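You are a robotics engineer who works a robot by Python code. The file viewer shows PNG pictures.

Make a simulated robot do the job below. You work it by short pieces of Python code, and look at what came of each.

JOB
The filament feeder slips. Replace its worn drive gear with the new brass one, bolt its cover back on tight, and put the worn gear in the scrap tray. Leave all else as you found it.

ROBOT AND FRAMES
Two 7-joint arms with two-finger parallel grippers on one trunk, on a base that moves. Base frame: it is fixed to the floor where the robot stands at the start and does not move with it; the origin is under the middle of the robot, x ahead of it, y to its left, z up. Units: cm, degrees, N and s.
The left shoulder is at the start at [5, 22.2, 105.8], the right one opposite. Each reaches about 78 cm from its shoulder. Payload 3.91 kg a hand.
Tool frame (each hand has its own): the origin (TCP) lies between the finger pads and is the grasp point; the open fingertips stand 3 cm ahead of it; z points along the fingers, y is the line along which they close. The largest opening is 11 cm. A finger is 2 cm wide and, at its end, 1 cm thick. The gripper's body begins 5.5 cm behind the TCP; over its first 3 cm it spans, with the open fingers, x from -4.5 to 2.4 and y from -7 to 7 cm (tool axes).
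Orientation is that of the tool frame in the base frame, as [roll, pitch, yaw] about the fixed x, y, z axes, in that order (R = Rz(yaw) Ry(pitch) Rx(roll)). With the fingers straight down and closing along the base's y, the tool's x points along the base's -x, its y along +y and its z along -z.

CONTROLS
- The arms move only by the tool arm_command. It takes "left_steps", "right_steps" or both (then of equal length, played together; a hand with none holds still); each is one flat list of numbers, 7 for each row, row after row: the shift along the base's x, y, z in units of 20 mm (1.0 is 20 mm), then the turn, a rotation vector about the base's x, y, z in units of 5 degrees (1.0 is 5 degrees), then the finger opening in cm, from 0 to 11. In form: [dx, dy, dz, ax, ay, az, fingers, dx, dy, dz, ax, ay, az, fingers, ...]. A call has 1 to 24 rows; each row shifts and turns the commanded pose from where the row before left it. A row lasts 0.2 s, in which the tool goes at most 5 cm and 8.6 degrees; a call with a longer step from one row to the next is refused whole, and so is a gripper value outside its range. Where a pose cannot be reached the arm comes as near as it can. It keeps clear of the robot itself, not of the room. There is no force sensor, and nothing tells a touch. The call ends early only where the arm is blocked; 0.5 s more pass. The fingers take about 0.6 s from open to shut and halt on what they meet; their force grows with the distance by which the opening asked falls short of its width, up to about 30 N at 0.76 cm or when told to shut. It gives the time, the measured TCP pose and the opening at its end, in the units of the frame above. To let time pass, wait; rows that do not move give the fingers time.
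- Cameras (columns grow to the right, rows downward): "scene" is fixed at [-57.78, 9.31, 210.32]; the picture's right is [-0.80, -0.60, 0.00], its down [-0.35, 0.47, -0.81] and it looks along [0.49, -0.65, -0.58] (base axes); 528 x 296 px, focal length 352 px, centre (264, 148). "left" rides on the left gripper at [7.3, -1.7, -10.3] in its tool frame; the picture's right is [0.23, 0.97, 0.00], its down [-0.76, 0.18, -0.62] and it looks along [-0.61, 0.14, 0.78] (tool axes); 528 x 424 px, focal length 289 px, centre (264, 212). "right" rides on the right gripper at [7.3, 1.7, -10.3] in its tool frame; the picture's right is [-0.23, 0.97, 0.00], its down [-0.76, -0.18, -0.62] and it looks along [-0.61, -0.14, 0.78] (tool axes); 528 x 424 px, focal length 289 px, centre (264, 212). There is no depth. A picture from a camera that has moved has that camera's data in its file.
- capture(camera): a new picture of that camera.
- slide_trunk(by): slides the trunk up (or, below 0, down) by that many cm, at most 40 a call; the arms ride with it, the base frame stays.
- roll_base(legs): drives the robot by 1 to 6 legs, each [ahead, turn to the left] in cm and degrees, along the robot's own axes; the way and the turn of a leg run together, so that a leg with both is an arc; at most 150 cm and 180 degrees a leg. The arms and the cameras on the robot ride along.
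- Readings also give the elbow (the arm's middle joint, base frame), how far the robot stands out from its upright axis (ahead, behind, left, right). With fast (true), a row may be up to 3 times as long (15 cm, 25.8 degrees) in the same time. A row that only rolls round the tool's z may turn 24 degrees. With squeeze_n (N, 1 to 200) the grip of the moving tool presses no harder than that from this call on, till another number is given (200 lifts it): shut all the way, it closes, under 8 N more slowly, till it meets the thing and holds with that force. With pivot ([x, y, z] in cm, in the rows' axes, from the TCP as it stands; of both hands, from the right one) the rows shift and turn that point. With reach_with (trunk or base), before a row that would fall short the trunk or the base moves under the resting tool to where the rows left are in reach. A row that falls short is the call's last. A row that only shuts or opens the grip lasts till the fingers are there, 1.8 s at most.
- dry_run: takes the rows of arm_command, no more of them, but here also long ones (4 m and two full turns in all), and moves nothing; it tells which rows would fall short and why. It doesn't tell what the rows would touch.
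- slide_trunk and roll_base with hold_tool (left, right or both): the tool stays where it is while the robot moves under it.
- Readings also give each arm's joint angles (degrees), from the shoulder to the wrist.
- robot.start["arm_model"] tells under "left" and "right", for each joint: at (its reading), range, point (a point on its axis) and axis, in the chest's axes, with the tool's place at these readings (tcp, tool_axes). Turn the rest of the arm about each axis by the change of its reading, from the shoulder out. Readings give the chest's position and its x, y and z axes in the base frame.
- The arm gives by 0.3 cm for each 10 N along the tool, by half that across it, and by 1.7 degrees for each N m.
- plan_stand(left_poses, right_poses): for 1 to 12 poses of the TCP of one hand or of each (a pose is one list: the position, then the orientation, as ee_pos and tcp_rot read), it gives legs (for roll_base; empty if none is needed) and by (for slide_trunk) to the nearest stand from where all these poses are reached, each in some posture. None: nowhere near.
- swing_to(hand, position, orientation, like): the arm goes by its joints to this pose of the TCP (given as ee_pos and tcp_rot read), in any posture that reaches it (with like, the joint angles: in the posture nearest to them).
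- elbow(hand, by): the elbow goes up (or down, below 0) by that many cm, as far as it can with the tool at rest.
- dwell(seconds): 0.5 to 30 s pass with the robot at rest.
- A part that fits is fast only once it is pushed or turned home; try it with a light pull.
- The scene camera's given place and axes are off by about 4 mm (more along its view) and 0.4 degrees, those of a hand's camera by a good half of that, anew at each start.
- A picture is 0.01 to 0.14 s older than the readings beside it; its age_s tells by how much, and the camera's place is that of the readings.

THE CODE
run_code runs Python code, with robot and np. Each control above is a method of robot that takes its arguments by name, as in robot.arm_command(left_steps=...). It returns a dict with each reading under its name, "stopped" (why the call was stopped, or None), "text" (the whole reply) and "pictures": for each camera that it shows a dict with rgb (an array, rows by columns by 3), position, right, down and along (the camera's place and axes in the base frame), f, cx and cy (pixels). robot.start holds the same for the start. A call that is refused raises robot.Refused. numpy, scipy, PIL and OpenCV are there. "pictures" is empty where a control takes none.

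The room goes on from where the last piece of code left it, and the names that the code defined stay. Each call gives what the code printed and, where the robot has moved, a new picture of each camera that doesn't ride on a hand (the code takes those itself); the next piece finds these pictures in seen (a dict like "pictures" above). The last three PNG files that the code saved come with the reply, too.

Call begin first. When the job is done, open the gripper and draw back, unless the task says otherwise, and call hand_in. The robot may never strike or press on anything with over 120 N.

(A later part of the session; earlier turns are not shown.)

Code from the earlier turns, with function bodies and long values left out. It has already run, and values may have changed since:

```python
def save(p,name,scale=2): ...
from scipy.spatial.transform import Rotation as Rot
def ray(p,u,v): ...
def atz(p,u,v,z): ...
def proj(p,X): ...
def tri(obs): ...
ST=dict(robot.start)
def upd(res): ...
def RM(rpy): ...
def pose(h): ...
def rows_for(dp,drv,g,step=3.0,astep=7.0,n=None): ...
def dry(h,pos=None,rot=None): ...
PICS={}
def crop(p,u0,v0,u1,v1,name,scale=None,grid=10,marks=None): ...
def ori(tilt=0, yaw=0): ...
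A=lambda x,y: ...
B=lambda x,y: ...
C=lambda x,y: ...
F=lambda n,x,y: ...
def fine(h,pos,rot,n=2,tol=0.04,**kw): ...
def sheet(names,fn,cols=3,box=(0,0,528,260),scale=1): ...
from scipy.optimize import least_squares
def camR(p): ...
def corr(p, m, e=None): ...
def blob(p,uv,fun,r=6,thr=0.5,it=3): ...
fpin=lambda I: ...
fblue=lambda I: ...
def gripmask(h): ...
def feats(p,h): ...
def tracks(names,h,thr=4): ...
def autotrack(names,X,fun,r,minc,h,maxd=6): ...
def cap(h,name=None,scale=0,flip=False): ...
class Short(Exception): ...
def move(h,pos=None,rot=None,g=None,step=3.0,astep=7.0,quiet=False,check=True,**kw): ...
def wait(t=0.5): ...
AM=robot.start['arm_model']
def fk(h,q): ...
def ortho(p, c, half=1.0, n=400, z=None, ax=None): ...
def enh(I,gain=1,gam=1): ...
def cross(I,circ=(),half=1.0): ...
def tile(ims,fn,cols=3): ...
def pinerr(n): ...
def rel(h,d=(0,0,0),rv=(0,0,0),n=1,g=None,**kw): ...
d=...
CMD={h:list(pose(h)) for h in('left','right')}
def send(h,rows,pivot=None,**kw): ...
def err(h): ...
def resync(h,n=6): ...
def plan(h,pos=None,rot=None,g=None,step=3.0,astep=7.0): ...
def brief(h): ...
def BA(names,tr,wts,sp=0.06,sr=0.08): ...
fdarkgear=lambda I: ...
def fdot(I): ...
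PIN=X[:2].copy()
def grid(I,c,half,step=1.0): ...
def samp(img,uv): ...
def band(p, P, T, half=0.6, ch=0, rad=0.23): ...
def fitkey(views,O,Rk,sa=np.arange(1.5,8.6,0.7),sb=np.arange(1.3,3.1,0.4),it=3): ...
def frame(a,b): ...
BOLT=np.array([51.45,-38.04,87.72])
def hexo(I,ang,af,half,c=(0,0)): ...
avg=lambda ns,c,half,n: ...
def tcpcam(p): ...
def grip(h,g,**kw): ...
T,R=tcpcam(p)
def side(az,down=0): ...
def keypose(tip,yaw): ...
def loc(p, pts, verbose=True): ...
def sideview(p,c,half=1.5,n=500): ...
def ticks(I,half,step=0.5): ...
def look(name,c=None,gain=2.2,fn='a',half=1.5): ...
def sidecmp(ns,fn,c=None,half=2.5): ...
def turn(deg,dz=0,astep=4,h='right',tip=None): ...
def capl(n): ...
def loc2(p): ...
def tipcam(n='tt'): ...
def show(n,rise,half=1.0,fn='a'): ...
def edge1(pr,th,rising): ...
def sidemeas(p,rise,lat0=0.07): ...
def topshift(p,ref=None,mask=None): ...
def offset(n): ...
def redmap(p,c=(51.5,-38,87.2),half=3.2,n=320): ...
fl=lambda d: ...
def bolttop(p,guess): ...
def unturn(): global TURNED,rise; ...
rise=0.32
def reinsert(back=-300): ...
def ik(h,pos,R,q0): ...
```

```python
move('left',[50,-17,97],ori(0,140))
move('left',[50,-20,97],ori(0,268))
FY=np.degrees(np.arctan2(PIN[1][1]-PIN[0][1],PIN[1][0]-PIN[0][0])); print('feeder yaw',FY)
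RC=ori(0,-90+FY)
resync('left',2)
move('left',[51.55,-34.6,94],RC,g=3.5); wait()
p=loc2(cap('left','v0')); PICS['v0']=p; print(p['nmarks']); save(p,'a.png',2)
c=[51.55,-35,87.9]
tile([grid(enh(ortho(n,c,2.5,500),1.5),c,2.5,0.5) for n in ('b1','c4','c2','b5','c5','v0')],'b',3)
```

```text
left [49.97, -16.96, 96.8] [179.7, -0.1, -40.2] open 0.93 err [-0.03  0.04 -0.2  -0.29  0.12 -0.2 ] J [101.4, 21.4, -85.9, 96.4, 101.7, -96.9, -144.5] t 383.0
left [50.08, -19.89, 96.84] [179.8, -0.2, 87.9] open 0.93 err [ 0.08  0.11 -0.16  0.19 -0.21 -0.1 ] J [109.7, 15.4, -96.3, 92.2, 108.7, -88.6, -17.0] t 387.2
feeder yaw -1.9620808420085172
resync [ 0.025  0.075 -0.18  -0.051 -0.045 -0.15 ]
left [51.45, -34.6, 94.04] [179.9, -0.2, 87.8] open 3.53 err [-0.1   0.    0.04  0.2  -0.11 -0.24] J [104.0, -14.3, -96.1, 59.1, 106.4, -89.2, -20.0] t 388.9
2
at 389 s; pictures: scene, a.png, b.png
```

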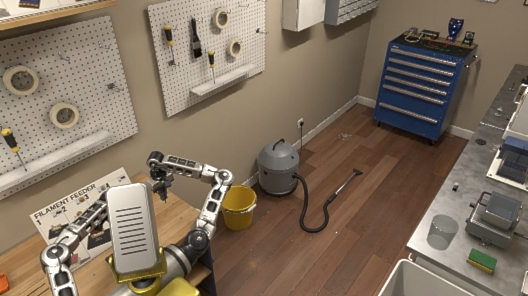

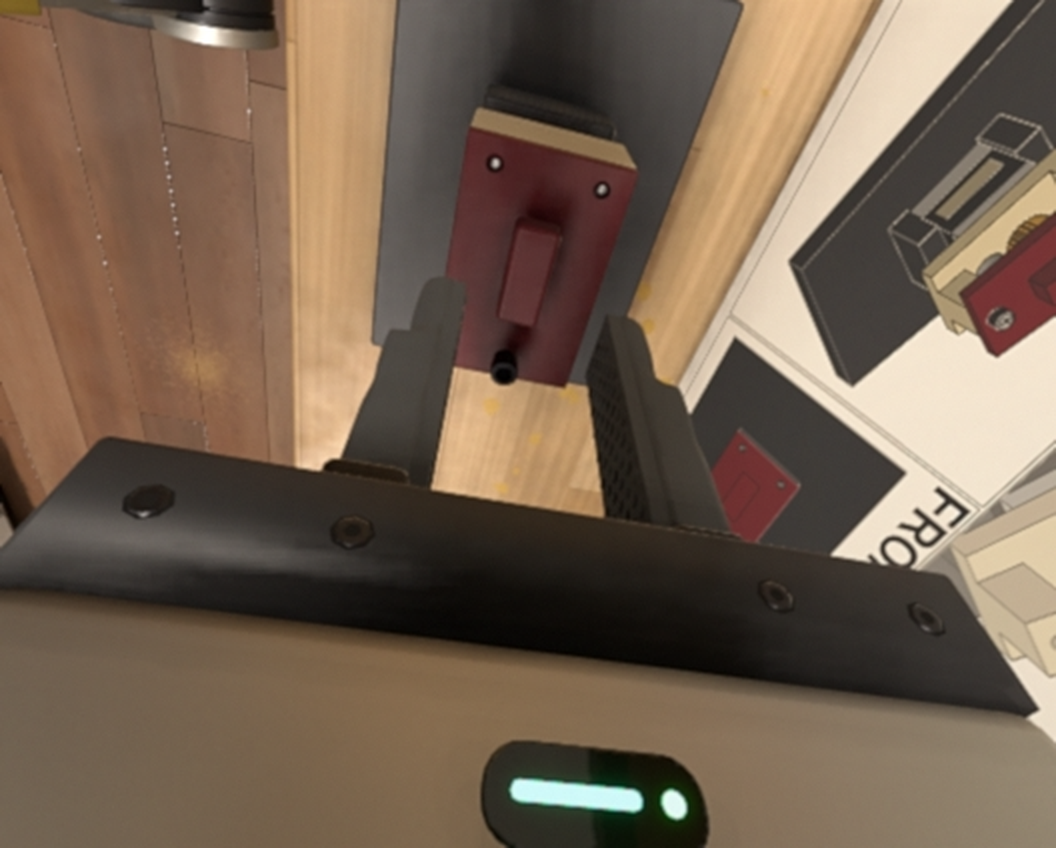

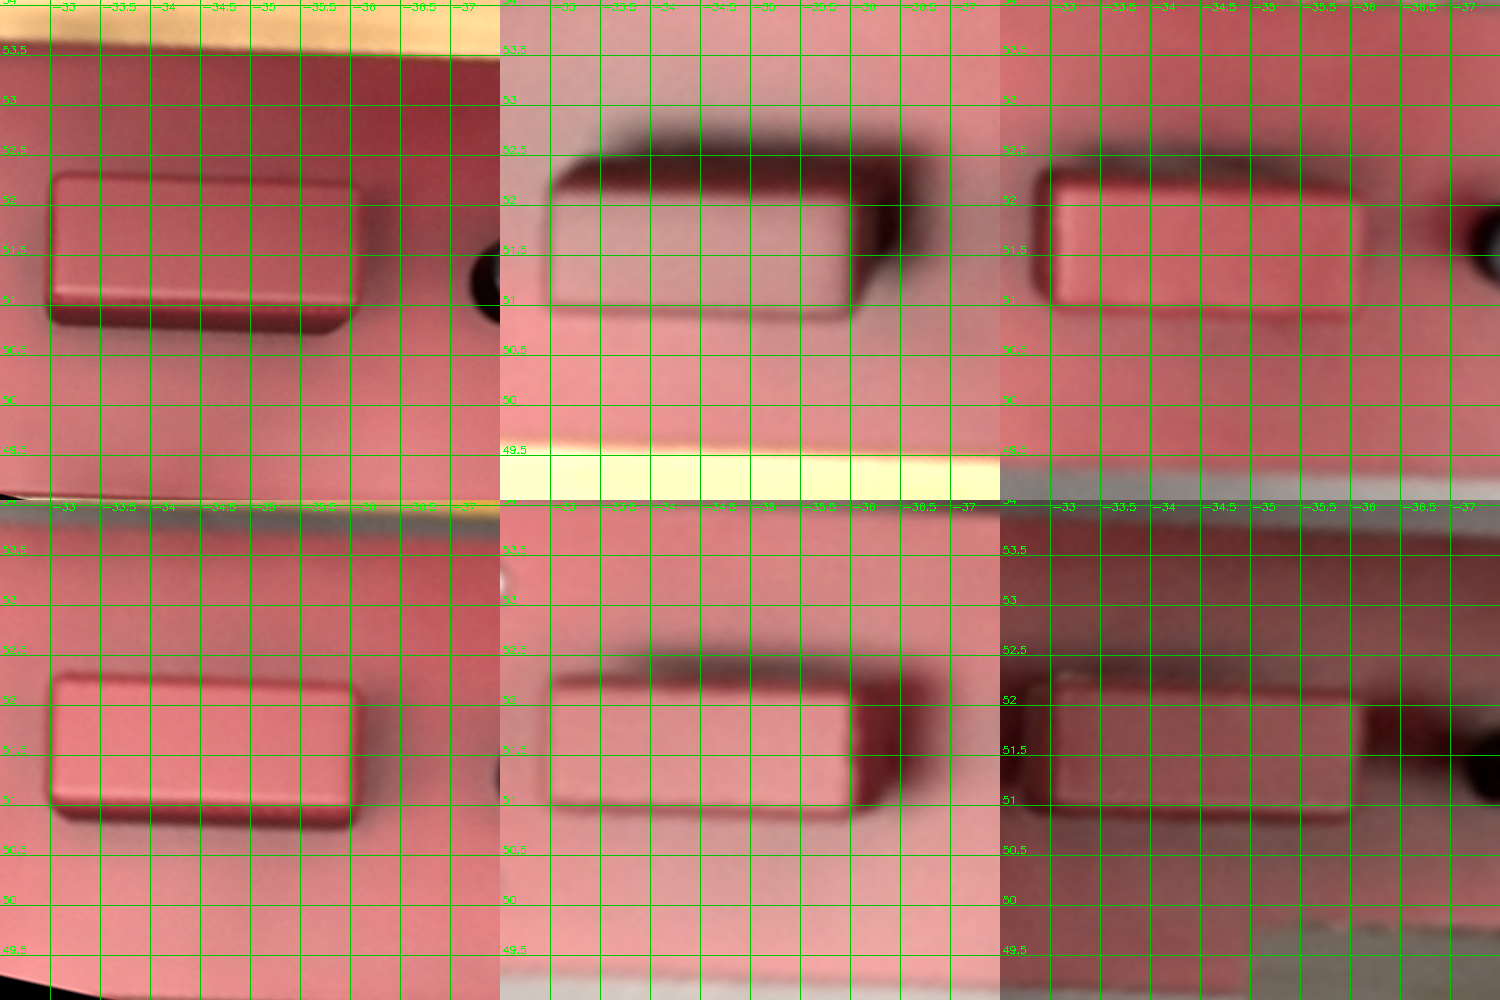

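```python
def sideways(az):
    z=np.array([np.cos(np.radians(az)),np.sin(np.radians(az)),0]); y=np.array([0,0,1.]); return Rot.from_matrix(np.stack([np.cross(y,z),y,z],1))
for P_,R_ in [([46,-47,95],sideways(65)),([46,-47,95],sideways(80))]: dry('right',P_,R_)
print(ik('right',np.array([45,-45,89]),sideways(60),np.array([50,45,-60,120,-45,30,-157.])))
print(ik('right',np.array([45,-45,89]),sideways(60),np.array([70,45,-80,120,45,-40,30.])))
```

```text
right hand would fall short: row 10, 11 (row 10: joint 3, 7 at its end (1 is at the shoulder); short by 0.4 cm and 3.0 degrees; another posture of the arm reaches the last pose; with reach_with the robot looks for a place from which the rows are in reach)
every row is in reach
(array([ -25.,   45.,   17.,  119.,  -48.,   51., -171.]), np.float64(0.01))
(array([ 54.,  91., -93., 119.,  28.,  42., 124.]), np.float64(0.01))
at 389 s; pictures: scene
```

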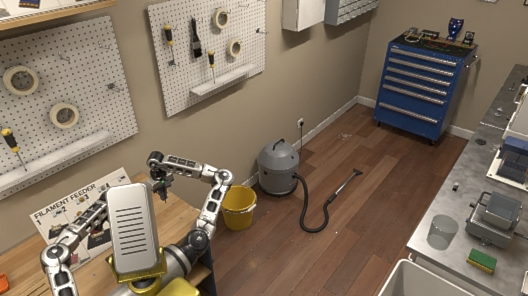

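```python
move('right',[46,-48,95],sideways(82))
move('right',[45,-46.5,89],sideways(80),step=2); print(ST['right_elbow'])
HND=np.array([51.57,-34.65,90.4])
def tcp_marks(h,n='tt'):
    p=loc2(cap(h,n)); PICS[n]=p; return tcpcam(p)[0],p['nmarks']
move('left',HND+[0,0,1.2],RC,g=3.0,step=1.5); wait()
T,nm=tcp_marks('left'); print(T,nm)
d=HND-T; d[2]=-1.2+0.5*(d[2]+1.2); rel('left',d,n=2); wait(); brief('left'); print(tcp_marks('left','v1'))
cap('right','w0'); save(PICS['v1'],'a.png',2); save(np.rot90(PICS['w0']['rgb'],-1),'b.png',2)
```

```text
Traceback (most recent call last):
  File "code55", line 2, in <module>
    move('right',[46,-48,95],sideways(82))
    ~~~~^^^^^^^^^^^^^^^^^^^^^^^^^^^^^^^^^^
  File "code18", line 21, in move
    if 'every row is in reach' not in t: raise Short(t)
                                         ^^^^^^^^^^^^^^
Short: right hand would fall short: row 10 (row 10: joint 7 at its end (1 is at the shoulder); short by 0.8 cm and 6.0 degrees; another posture of the arm reaches the last pose; with reach_with the robot looks for a place from which the rows are in reach)
at 389 s; pictures: scene
```

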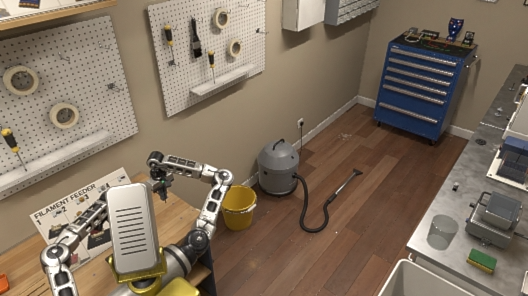

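```python
def sideways(az,ro=0): return Rot.from_euler('z',az,degrees=True)*Rot.from_matrix(np.array([[0,0,1],[1,0,0],[0,1,0.]]))*Rot.from_euler('z',ro,degrees=True)
print(sideways(80,30).as_matrix().T)
move('right',[46,-48,95],sideways(80,30))
move('right',[45,-46.5,87.5],sideways(76,30),step=2); print(ST['right_elbow'])
HND=np.array([51.57,-34.65,90.4])
def tcp_marks(h,n='tt'):
    p=loc2(cap(h,n)); PICS[n]=p; return tcpcam(p)[0],p['nmarks']
move('left',HND+[0,0,1.2],RC,g=3.0,step=1.5); wait()
T,nm=tcp_marks('left'); print(T,nm)
d=HND-T; d[2]=-1.2+0.5*(d[2]+1.2); rel('left',d,n=2); wait(); brief('left'); print(tcp_marks('left','v1'))
cap('right','w0'); save(PICS['v1'],'a.png',2); save(PICS['w0'],'b.png',2)
```

```text
[[-0.853  0.15   0.5  ]
 [ 0.492 -0.087  0.866]
 [ 0.174  0.985  0.   ]]
right [46.08, -48.09, 95.01] [90.1, -30.3, 169.8] open 0.44 err [ 0.08 -0.09  0.01 -0.03  0.31 -0.15] J [85.5, 88.2, -107.0, 104.3, 4.7, 64.2, -173.0] t 392.9
right [44.95, -46.56, 87.69] [90.0, -30.0, 165.8] open 0.44 err [-0.05 -0.06  0.19 -0.    0.   -0.2 ] J [-10.9, 43.9, 12.2, 104.0, -46.7, 74.4, -142.1] t 398.2
[11.95, -64.54, 85.33]
left [51.43, -34.59, 91.72] [179.9, -0.2, 87.9] open 3.03 err [-0.14  0.06  0.12  0.2  -0.11 -0.14] J [102.2, -14.0, -97.3, 60.3, 105.1, -87.2, -19.3] t 399.0
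[ 51.639 -34.613  91.72 ] 2
left [51.43, -34.76, 90.33] [179.8, -0.2, 87.9] open 3.03 err [-0.07 -0.07 -0.01  0.19 -0.21 -0.14] J [100.9, -14.1, -98.0, 60.9, 104.2, -86.2, -18.8] t 400.7
(array([ 51.529, -34.715,  90.458]), 2)
at 401 s; pictures: scene, a.png, b.png
```

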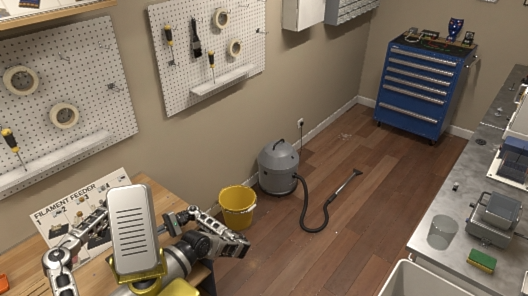

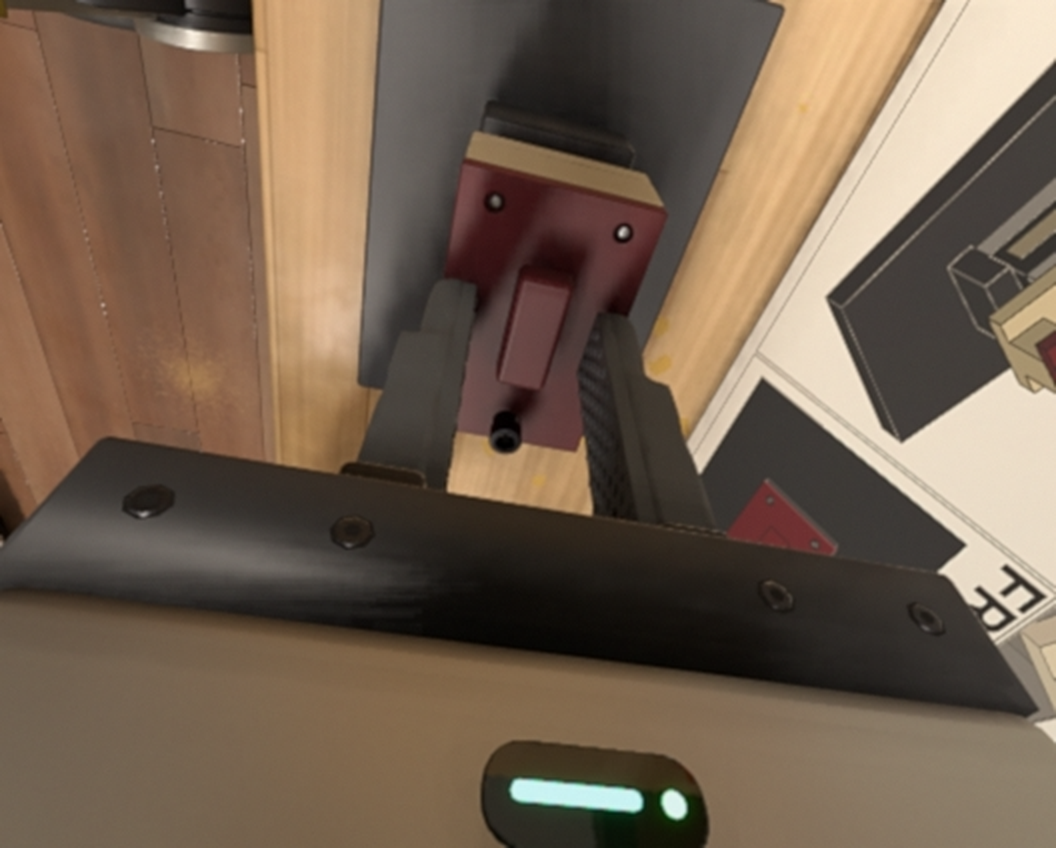

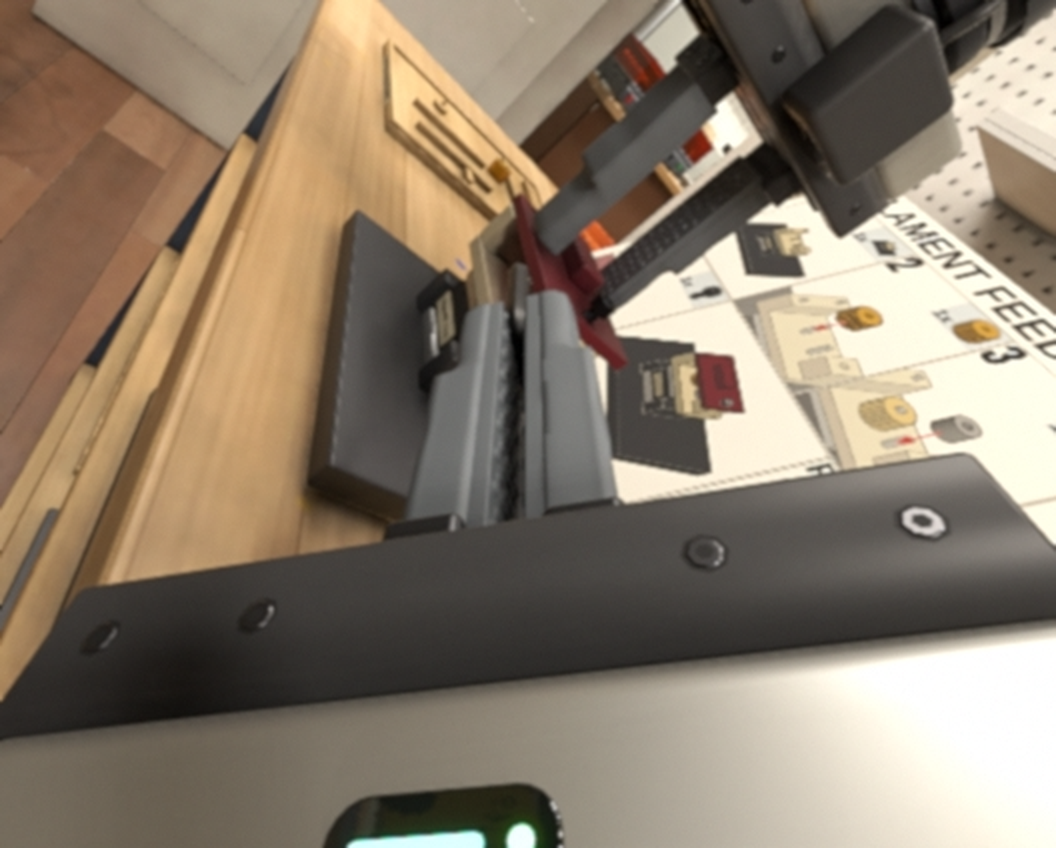

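```python
move('right',[49.3,-47.0,86.5],sideways(76,30),step=1.5); wait()
RFIX=None
def capr(n):
    global RFIX
    p=cap('right',n)
    if RFIX is None: RFIX={k:p[k] for k in('position','right','down','along')}
    p.update(RFIX); return p
FC=np.array([51.55,-35,87])
def sv(ns,fn,c=FC,half=4.5,n=520,gain=1.3,cols=3): tile([ticks(enh(sideview(PICS[k],c,half,n)[0],gain),half,1.0) for k in ns],fn,min(cols,len(ns)))
capr('w1')
grip('left',0,squeeze_n=25); wait(); cap('left','v2'); capr('w2')
COVER_CMD=(CMD['left'][0].copy(),CMD['left'][1]); print(tcp_marks('left'))
rel('left',(0,0,0.3),n=2); wait(); brief('left'); cap('left','v3'); capr('w3')
sv(['w1','w2','w3'],'a')
sheet(['v2','v3'],'b',2,box=(190,40,370,250),scale=4)
```

```text
right [49.35, -47.06, 86.54] [90.0, -30.0, 165.8] open 0.44 err [ 0.05 -0.06  0.04 -0.    0.   -0.2 ] J [0.7, 43.5, 5.0, 94.3, -48.2, 76.2, -142.4] t 401.7
left [51.47, -34.75, 90.34] [179.8, -0.2, 87.9] open 1.3 err [-0.03 -0.06  0.    0.19 -0.21 -0.14] J [100.9, -14.1, -98.0, 60.8, 104.2, -86.2, -18.8] t 403.3
(array([ 51.563, -34.708,  90.46 ]), 2)
left [51.53, -34.84, 90.63] [179.8, -0.2, 87.9] open 1.3 err [ 0.03 -0.15 -0.01  0.19 -0.21 -0.14] J [101.0, -14.2, -97.8, 60.5, 104.2, -86.4, -19.0] t 405.2
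at 405 s; pictures: scene, a.png, b.png
```

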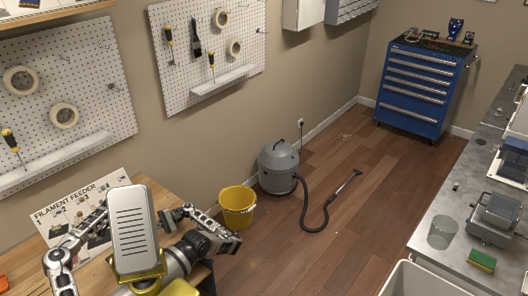

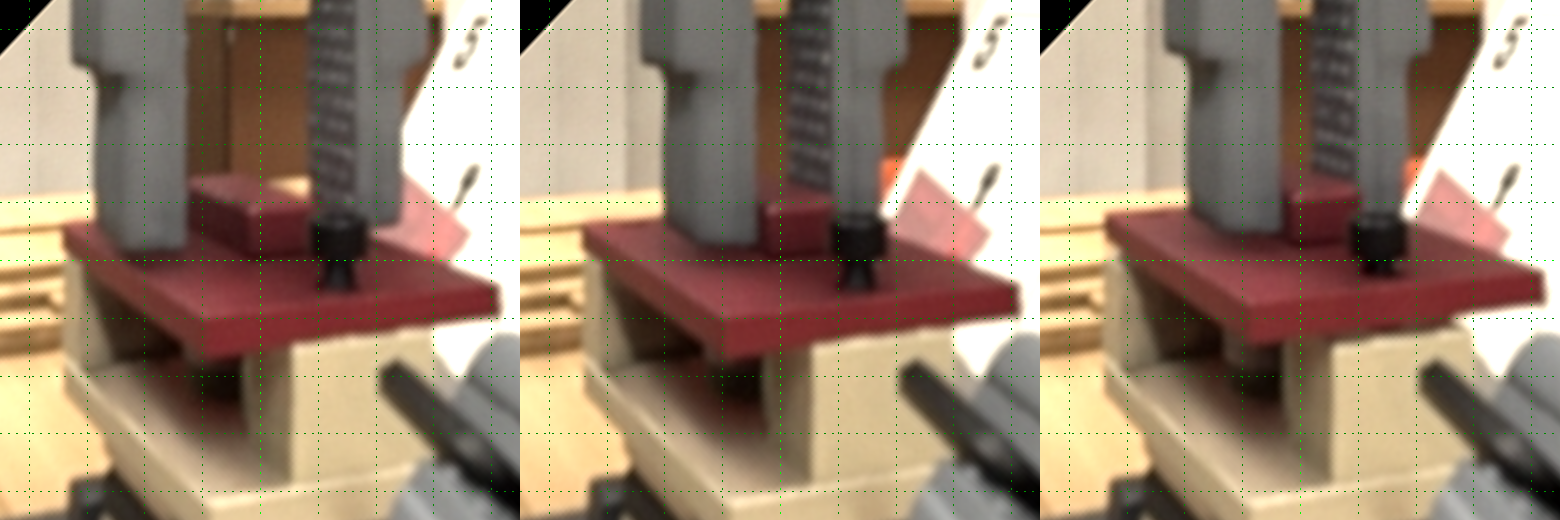

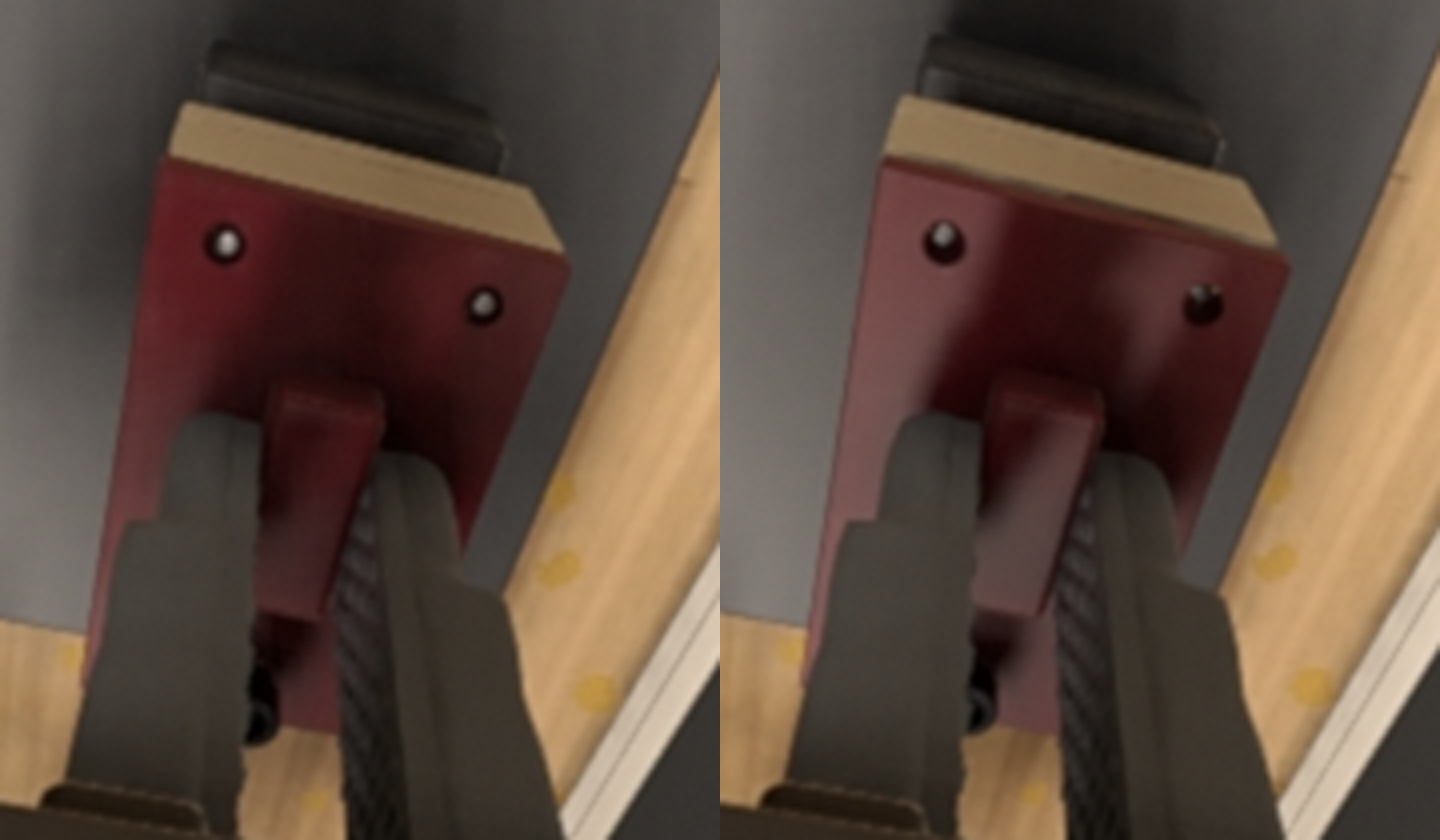

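```python
rel('left',(0,0,0.4),n=2); wait(); brief('left'); cap('left','v4'); capr('w4')
rel('left',(0,0,0.3),n=2); wait(); brief('left'); cap('left','v5'); capr('w5')
sv(['w3','w4','w5'],'a')
sheet(['v4','v5'],'b',2,box=(190,40,370,250),scale=4)
```

```text
left [51.49, -34.78, 91.04] [179.8, -0.2, 87.9] open 1.3 err [-0.01 -0.09  0.    0.19 -0.21 -0.14] J [101.4, -14.2, -97.4, 60.3, 104.4, -86.9, -19.1] t 406.3
left [51.45, -34.79, 91.35] [179.8, -0.2, 87.9] open 1.3 err [-0.05 -0.1   0.01  0.19 -0.21 -0.14] J [101.7, -13.9, -97.1, 60.5, 104.5, -87.2, -19.1] t 407.5
at 408 s; pictures: scene, a.png, b.png
```

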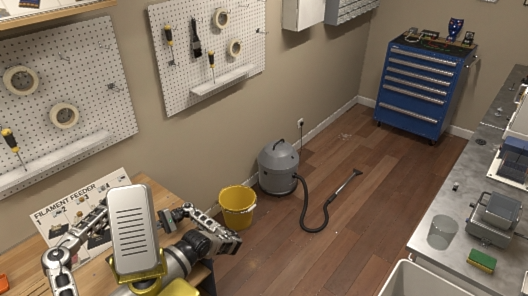

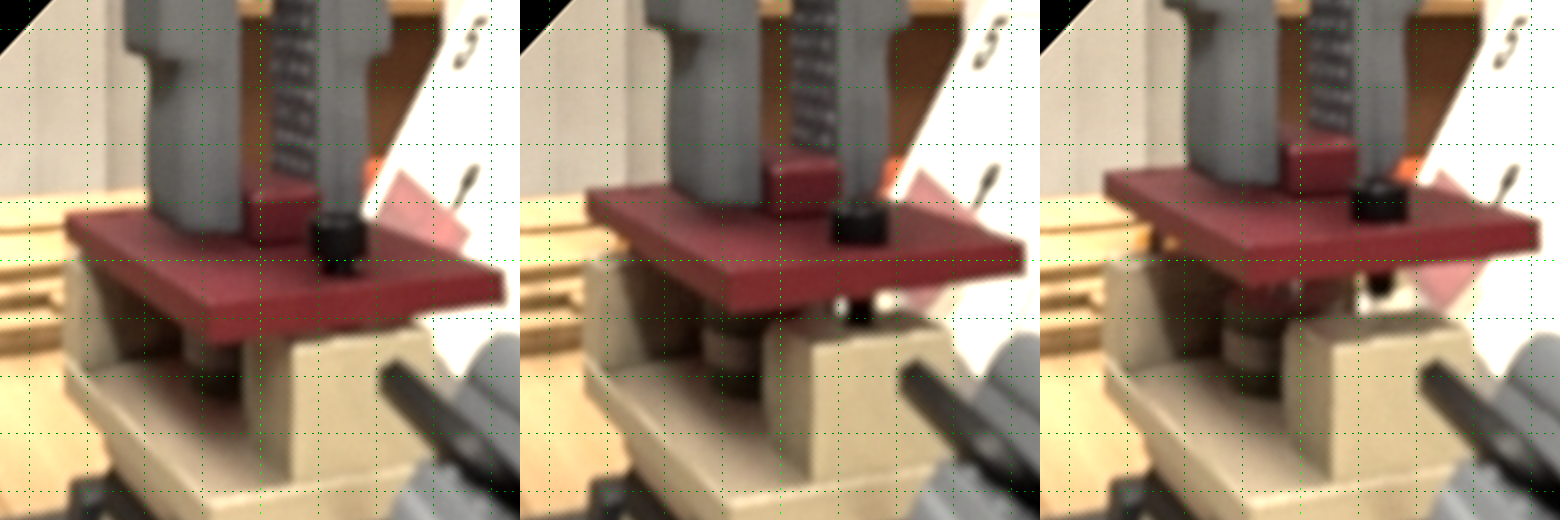

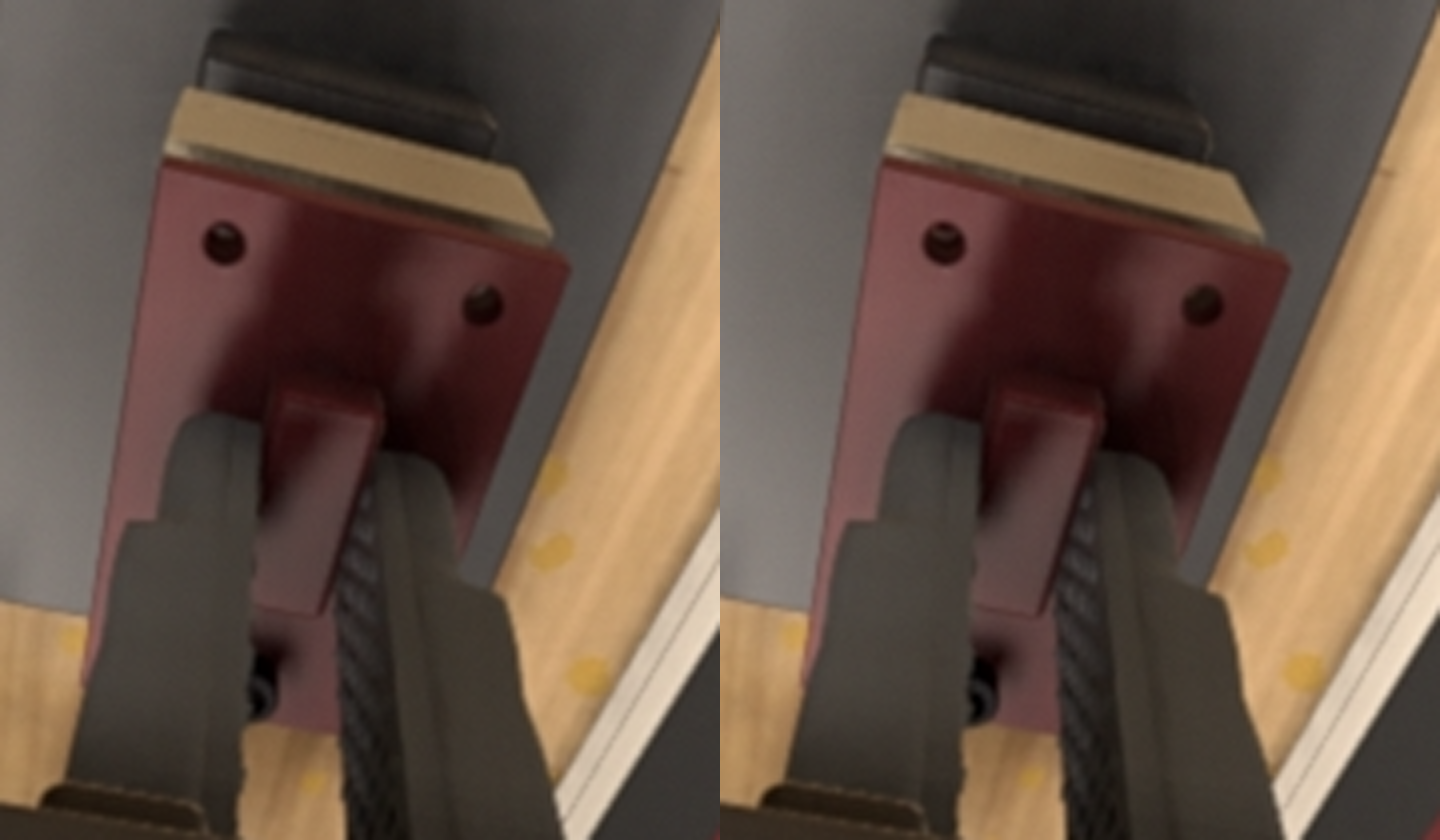

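```python
rel('left',(0,0,1.0),n=2); wait(); cap('left','v6'); capr('w6')
rel('left',(0,0,2.0),n=3)
CP=np.array([51,-16.5,81.7])
move('left',[51,-16.5,94],RC,step=1.5)
move('left',CP+[0,0,1.2],RC,step=1.2); wait(); p=cap('left','v7'); capr('w7')
print(tcpcam(p)[0],tcp_marks('left'))
save(p,'a.png',2); sv(['w6','w7'],'b')
```

```text
left [50.89, -16.49, 94.04] [179.8, -0.2, 88.0] open 1.3 err [-0.11  0.01  0.04  0.19 -0.21 -0.04] J [106.8, 21.5, -96.9, 96.0, 105.2, -87.9, -19.2] t 412.8
left [51.07, -16.45, 82.99] [179.8, -0.3, 87.8] open 1.3 err [ 0.07  0.05  0.09  0.29 -0.21 -0.24] J [95.8, 20.7, -104.4, 97.1, 93.7, -77.3, -17.2] t 415.2
[ 51.063 -16.484  82.997] (array([ 51.063, -16.484,  82.997]), 0)
at 416 s; pictures: scene, a.png, b.png
```

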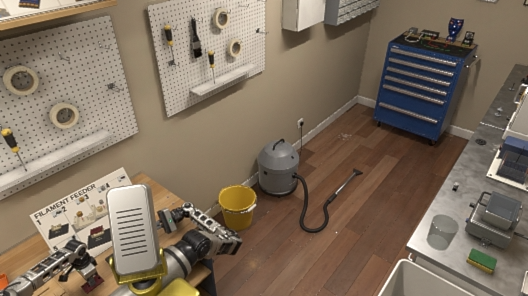

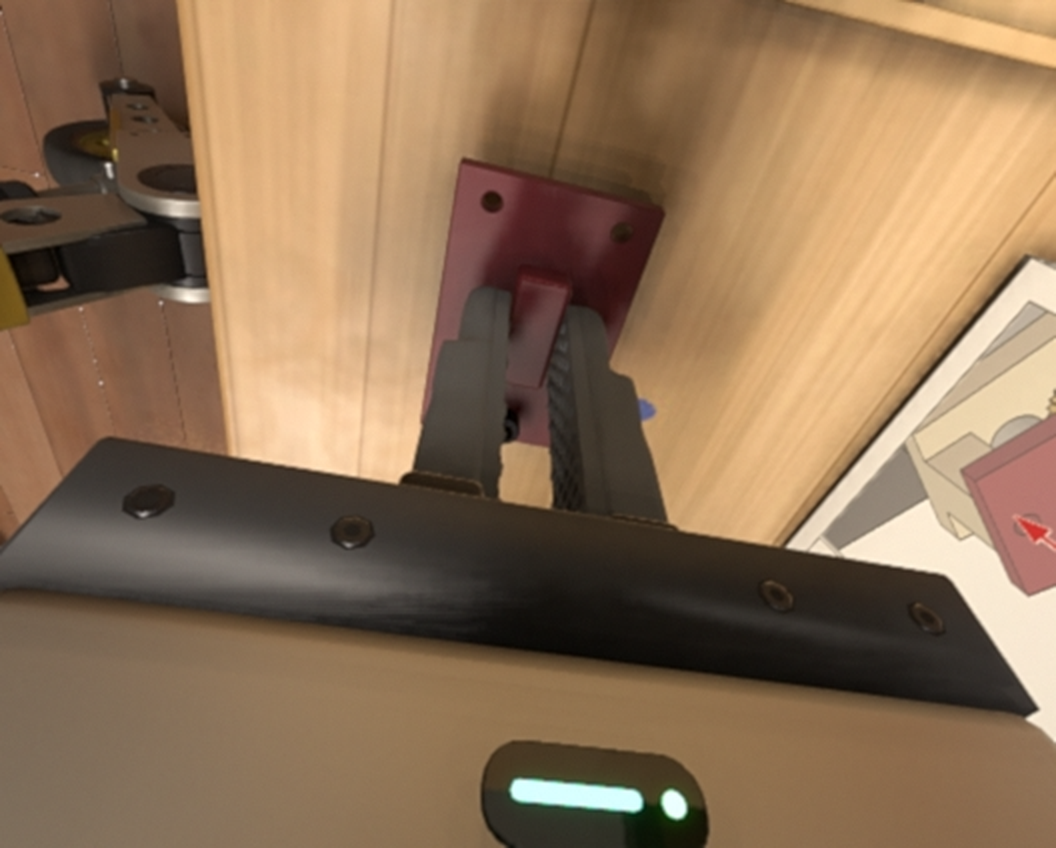

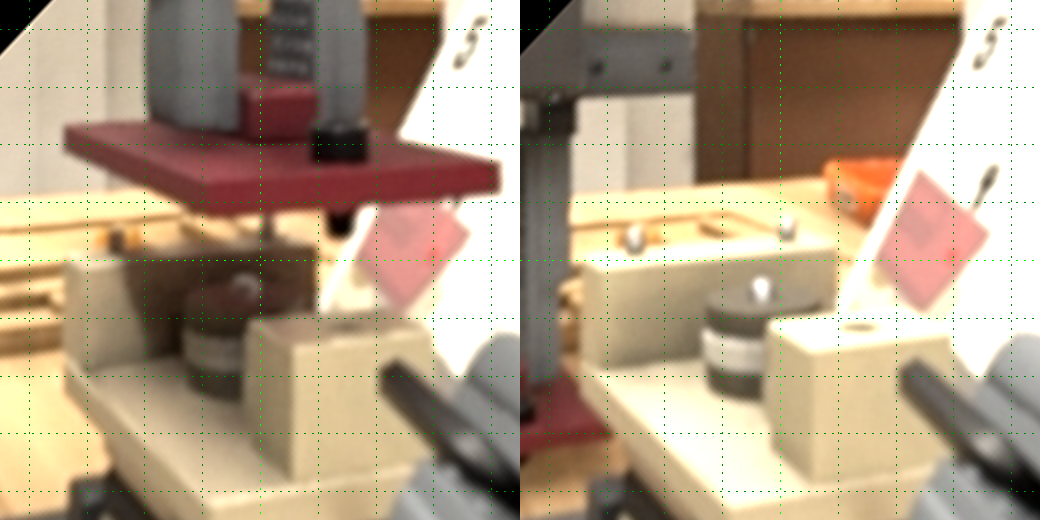

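```python
for k in range(4):
    rel('left',(0,0,-0.33),n=2); brief('left')
wait(); cap('left','v8'); capr('w8'); print(tcpcam(PICS['v8'])[0])
sheet(['v7','v8'],'b',2,box=(190,40,370,250),scale=4)
sv(['w7','w8'],'a',c=np.array([51,-18,79.5]),half=4)
```

```text
left [50.99, -16.6, 82.66] [179.8, -0.2, 88.0] open 1.3 err [-0.01 -0.1   0.09  0.19 -0.21 -0.04] J [95.4, 20.7, -104.5, 97.0, 93.4, -77.1, -17.2] t 416.3
left [50.98, -16.51, 82.25] [179.8, -0.2, 88.0] open 1.3 err [-0.02 -0.01  0.01  0.19 -0.21 -0.04] J [96.7, 20.4, -106.0, 97.0, 94.5, -75.9, -17.3] t 417.1
left [50.95, -16.61, 81.98] [179.8, -0.1, 87.8] open 1.3 err [-0.05 -0.11  0.07  0.09 -0.2  -0.24] J [96.3, 20.3, -106.2, 96.9, 94.0, -75.6, -17.2] t 417.7
left [51.04, -16.56, 81.77] [179.7, -0.2, 87.9] open 1.3 err [ 0.04 -0.06  0.19  0.19 -0.31 -0.14] J [96.1, 20.2, -106.2, 96.7, 94.0, -75.6, -17.3] t 418.3
[ 51.061 -16.447  81.909]
at 419 s; pictures: scene, b.png, a.png
```

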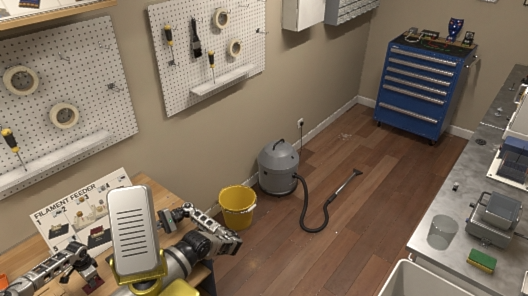

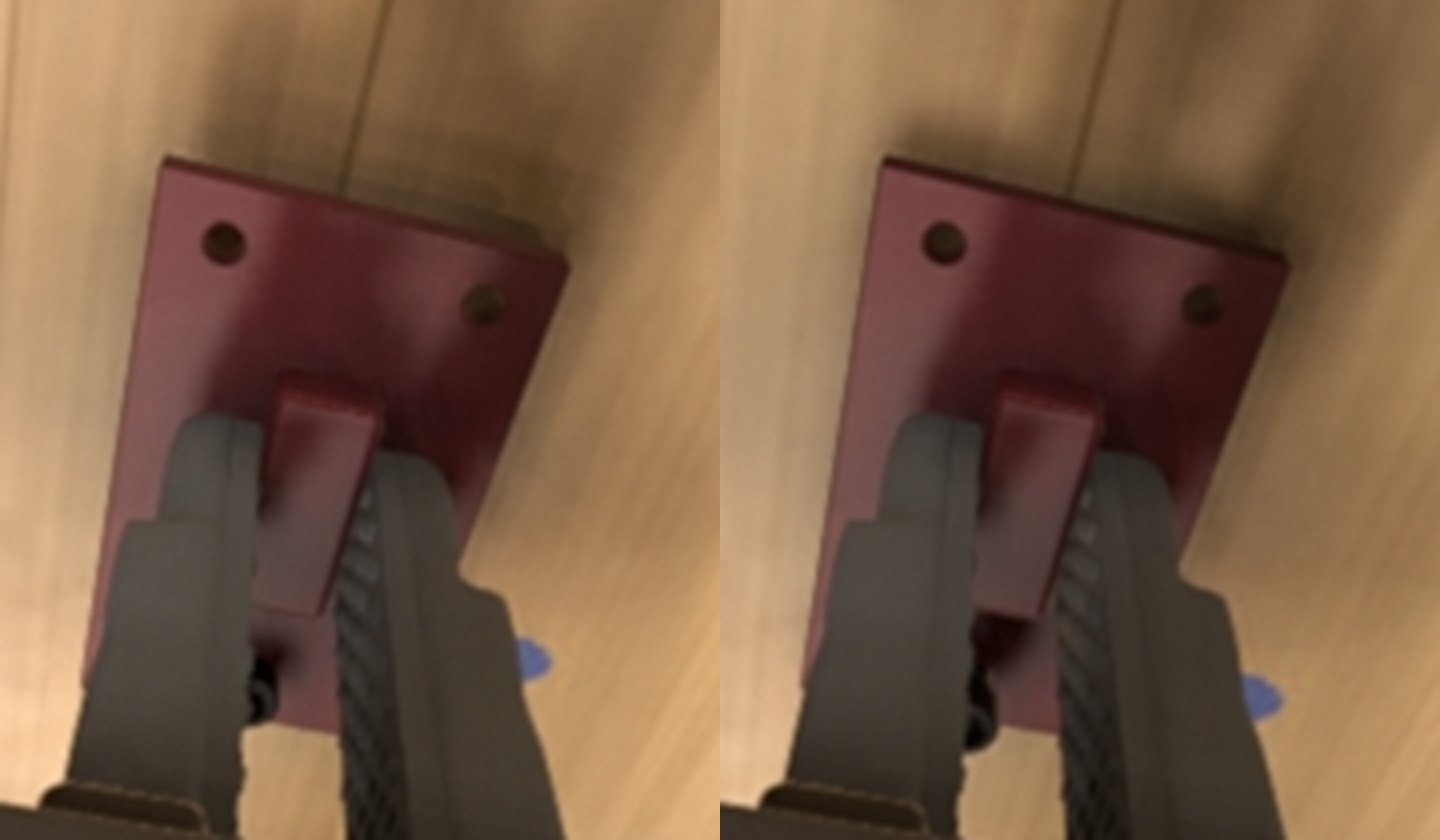

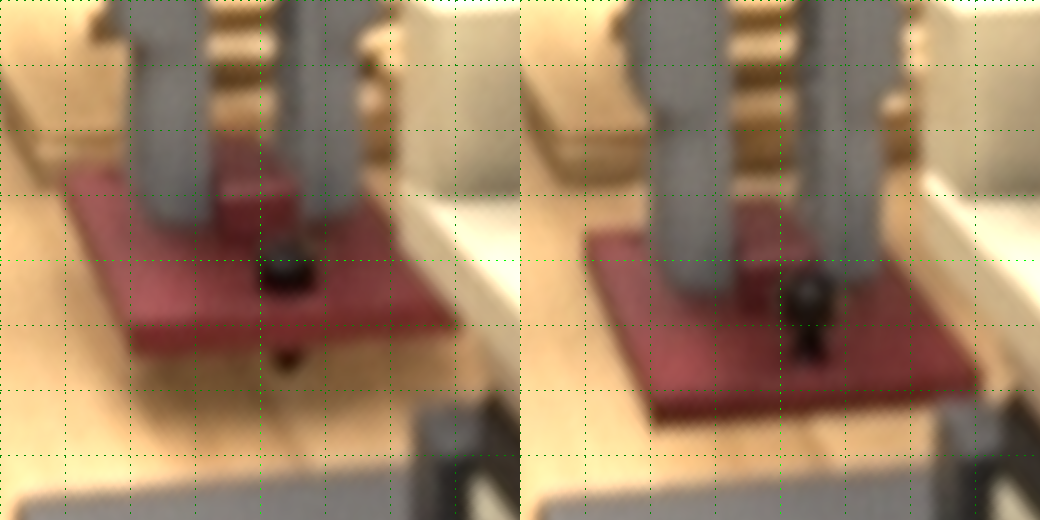

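```python
rel('left',(0,0,0.15)); CP=CMD['left'][0].copy(); print(CP)
grip('left',3.0); wait(); cap('left','v9')
rel('left',(0,0,4),n=3); wait(); cap('left','v10')
move('left',[51.5,-20,95],RC)
GV=[]
for i,(P_,y_) in enumerate([([51.5,-34.5,93],-92),([51.5,-38,92],-92),([53,-35,92.5],-30),([50.5,-35,92.5],-150)]):
    move('left',P_,ori(0,y_),g=7); wait(); n='o%d'%i; PICS[n]=loc2(cap('left',n)); GV.append(n); print(PICS[n]['nmarks'])
sheet(GV+['v9','v10'],'a',3)
c=[51.55,-35,86.3]
tile([grid(enh(ortho(n,c,4,520),1.2),c,4,1) for n in GV],'b',2)
```

```text
[ 51.   -16.5   81.73]
left [50.97, -16.46, 81.78] [179.7, -0.2, 87.9] open 3.01 err [-0.03  0.04  0.05  0.19 -0.31 -0.14] J [96.0, 20.2, -106.3, 96.8, 93.9, -75.5, -17.2] t 420.2
left [51.44, -20.02, 94.99] [179.7, -0.2, 87.9] open 3.01 err [-0.06 -0.02 -0.01  0.19 -0.31 -0.14] J [107.0, 14.7, -95.6, 89.3, 106.2, -89.2, -18.8] t 423.5
left [51.65, -34.41, 93.03] [179.8, -0.3, 87.9] open 6.99 err [ 0.15  0.09  0.03  0.29 -0.21 -0.1 ] J [103.2, -13.7, -96.1, 59.9, 105.5, -88.9, -19.7] t 425.0
2
left [51.41, -38.13, 92.06] [179.9, -0.4, 87.8] open 6.99 err [-0.09 -0.13  0.06  0.4  -0.11 -0.2 ] J [101.2, -22.4, -96.0, 48.3, 104.4, -89.6, -22.5] t 426.2
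1
left [52.99, -35.08, 92.47] [-179.9, -0.2, 150.1] open 6.99 err [-0.01 -0.08 -0.03  0.01  0.22  0.1 ] J [105.1, -17.0, -101.1, 52.8, 111.2, -86.8, 37.6] t 428.8
2
left [50.51, -35.2, 92.65] [-180.0, -0.3, 29.7] open 6.99 err [ 0.01 -0.2   0.15  0.15 -0.26 -0.3 ] J [101.3, -14.0, -93.3, 61.9, 102.2, -90.0, -75.1] t 433.3
2
at 434 s; pictures: scene, a.png, b.png
```

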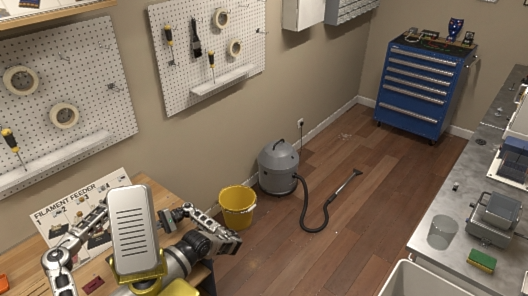

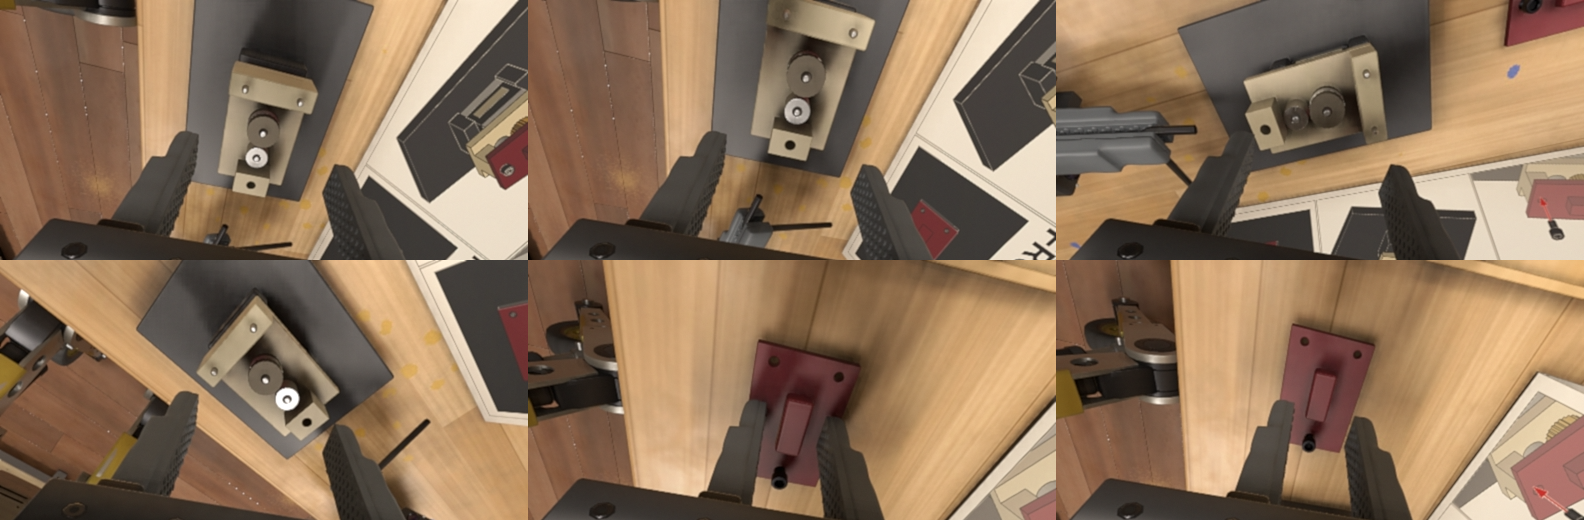

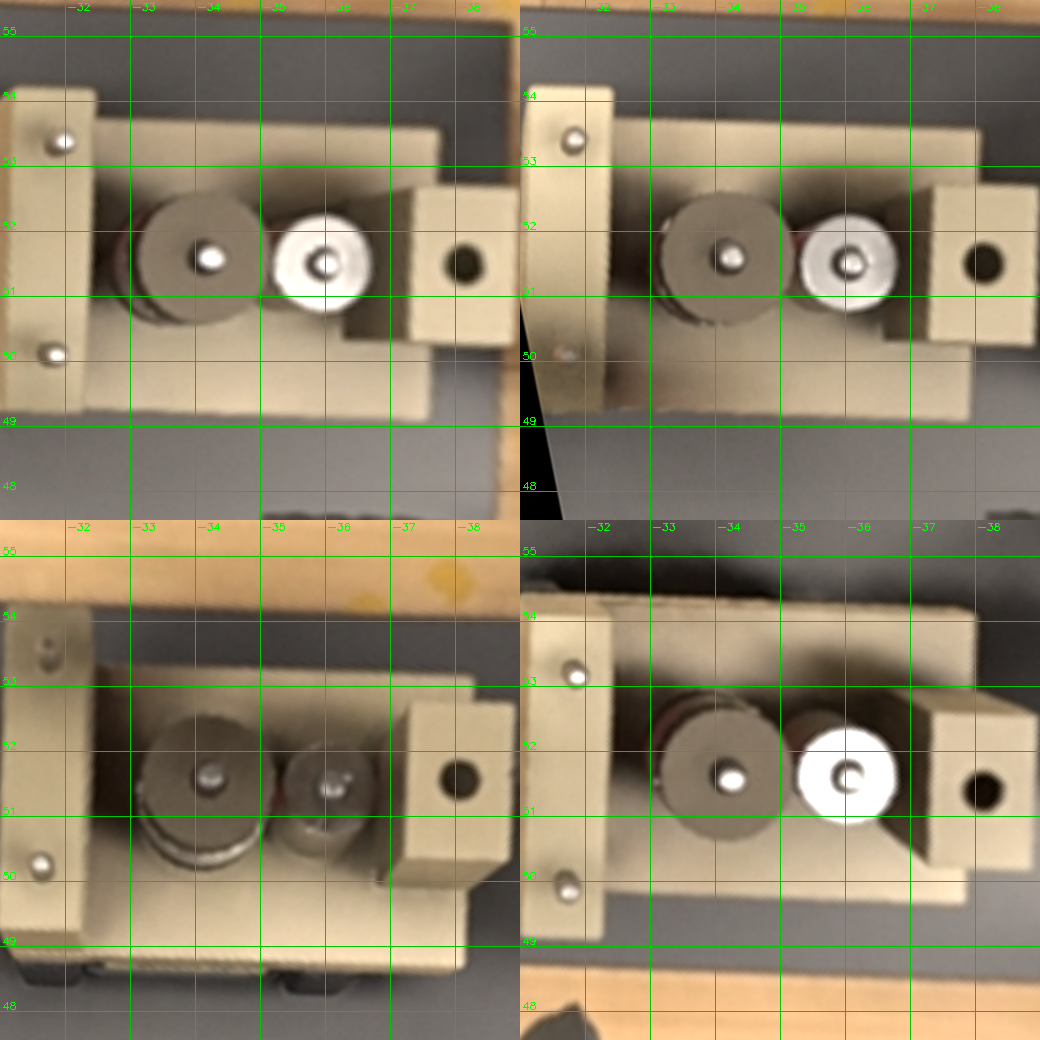

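```python
SH=np.array([51.6,-34.18,86.17])
move('left',[51.55,-34.2,92],RC,g=3.4)
move('left',[51.55,-34.2,89.8],RC,step=1.2); wait()
T,nm=tcp_marks('left','p0'); print(T,nm)
tgt=np.array([SH[0],SH[1],88.2]); d=tgt-T; d[2]=0.5*(d[2]-1.6); rel('left',d,n=3); wait(); brief('left'); print(tcp_marks('left','p1'))
capr('w9'); sv(['w9'],'b',c=np.array([51.6,-34.2,86.]),half=3)
sheet(['p0','p1'],'a',2,box=(180,50,360,250),scale=4)
```

```text
left [51.54, -34.27, 91.97] [179.9, -0.4, 88.1] open 3.37 err [-0.01 -0.07 -0.03  0.4  -0.11  0.06] J [102.5, -13.2, -96.7, 61.1, 105.1, -87.9, -18.9] t 436.1
left [51.34, -34.23, 89.87] [180.0, -0.3, 88.1] open 3.37 err [-0.21 -0.03  0.07  0.3  -0.01  0.06] J [100.3, -13.0, -97.9, 62.2, 103.5, -86.1, -18.2] t 436.9
[ 51.546 -34.171  89.807] 0
left [51.63, -34.24, 88.25] [180.0, -0.3, 88.1] open 3.37 err [ 0.03 -0.03  0.05  0.3  -0.01  0.06] J [98.4, -13.1, -98.8, 62.0, 102.1, -84.8, -18.4] t 438.7
(array([ 51.767, -34.247,  88.211]), 2)
at 439 s; pictures: scene, b.png, a.png
```

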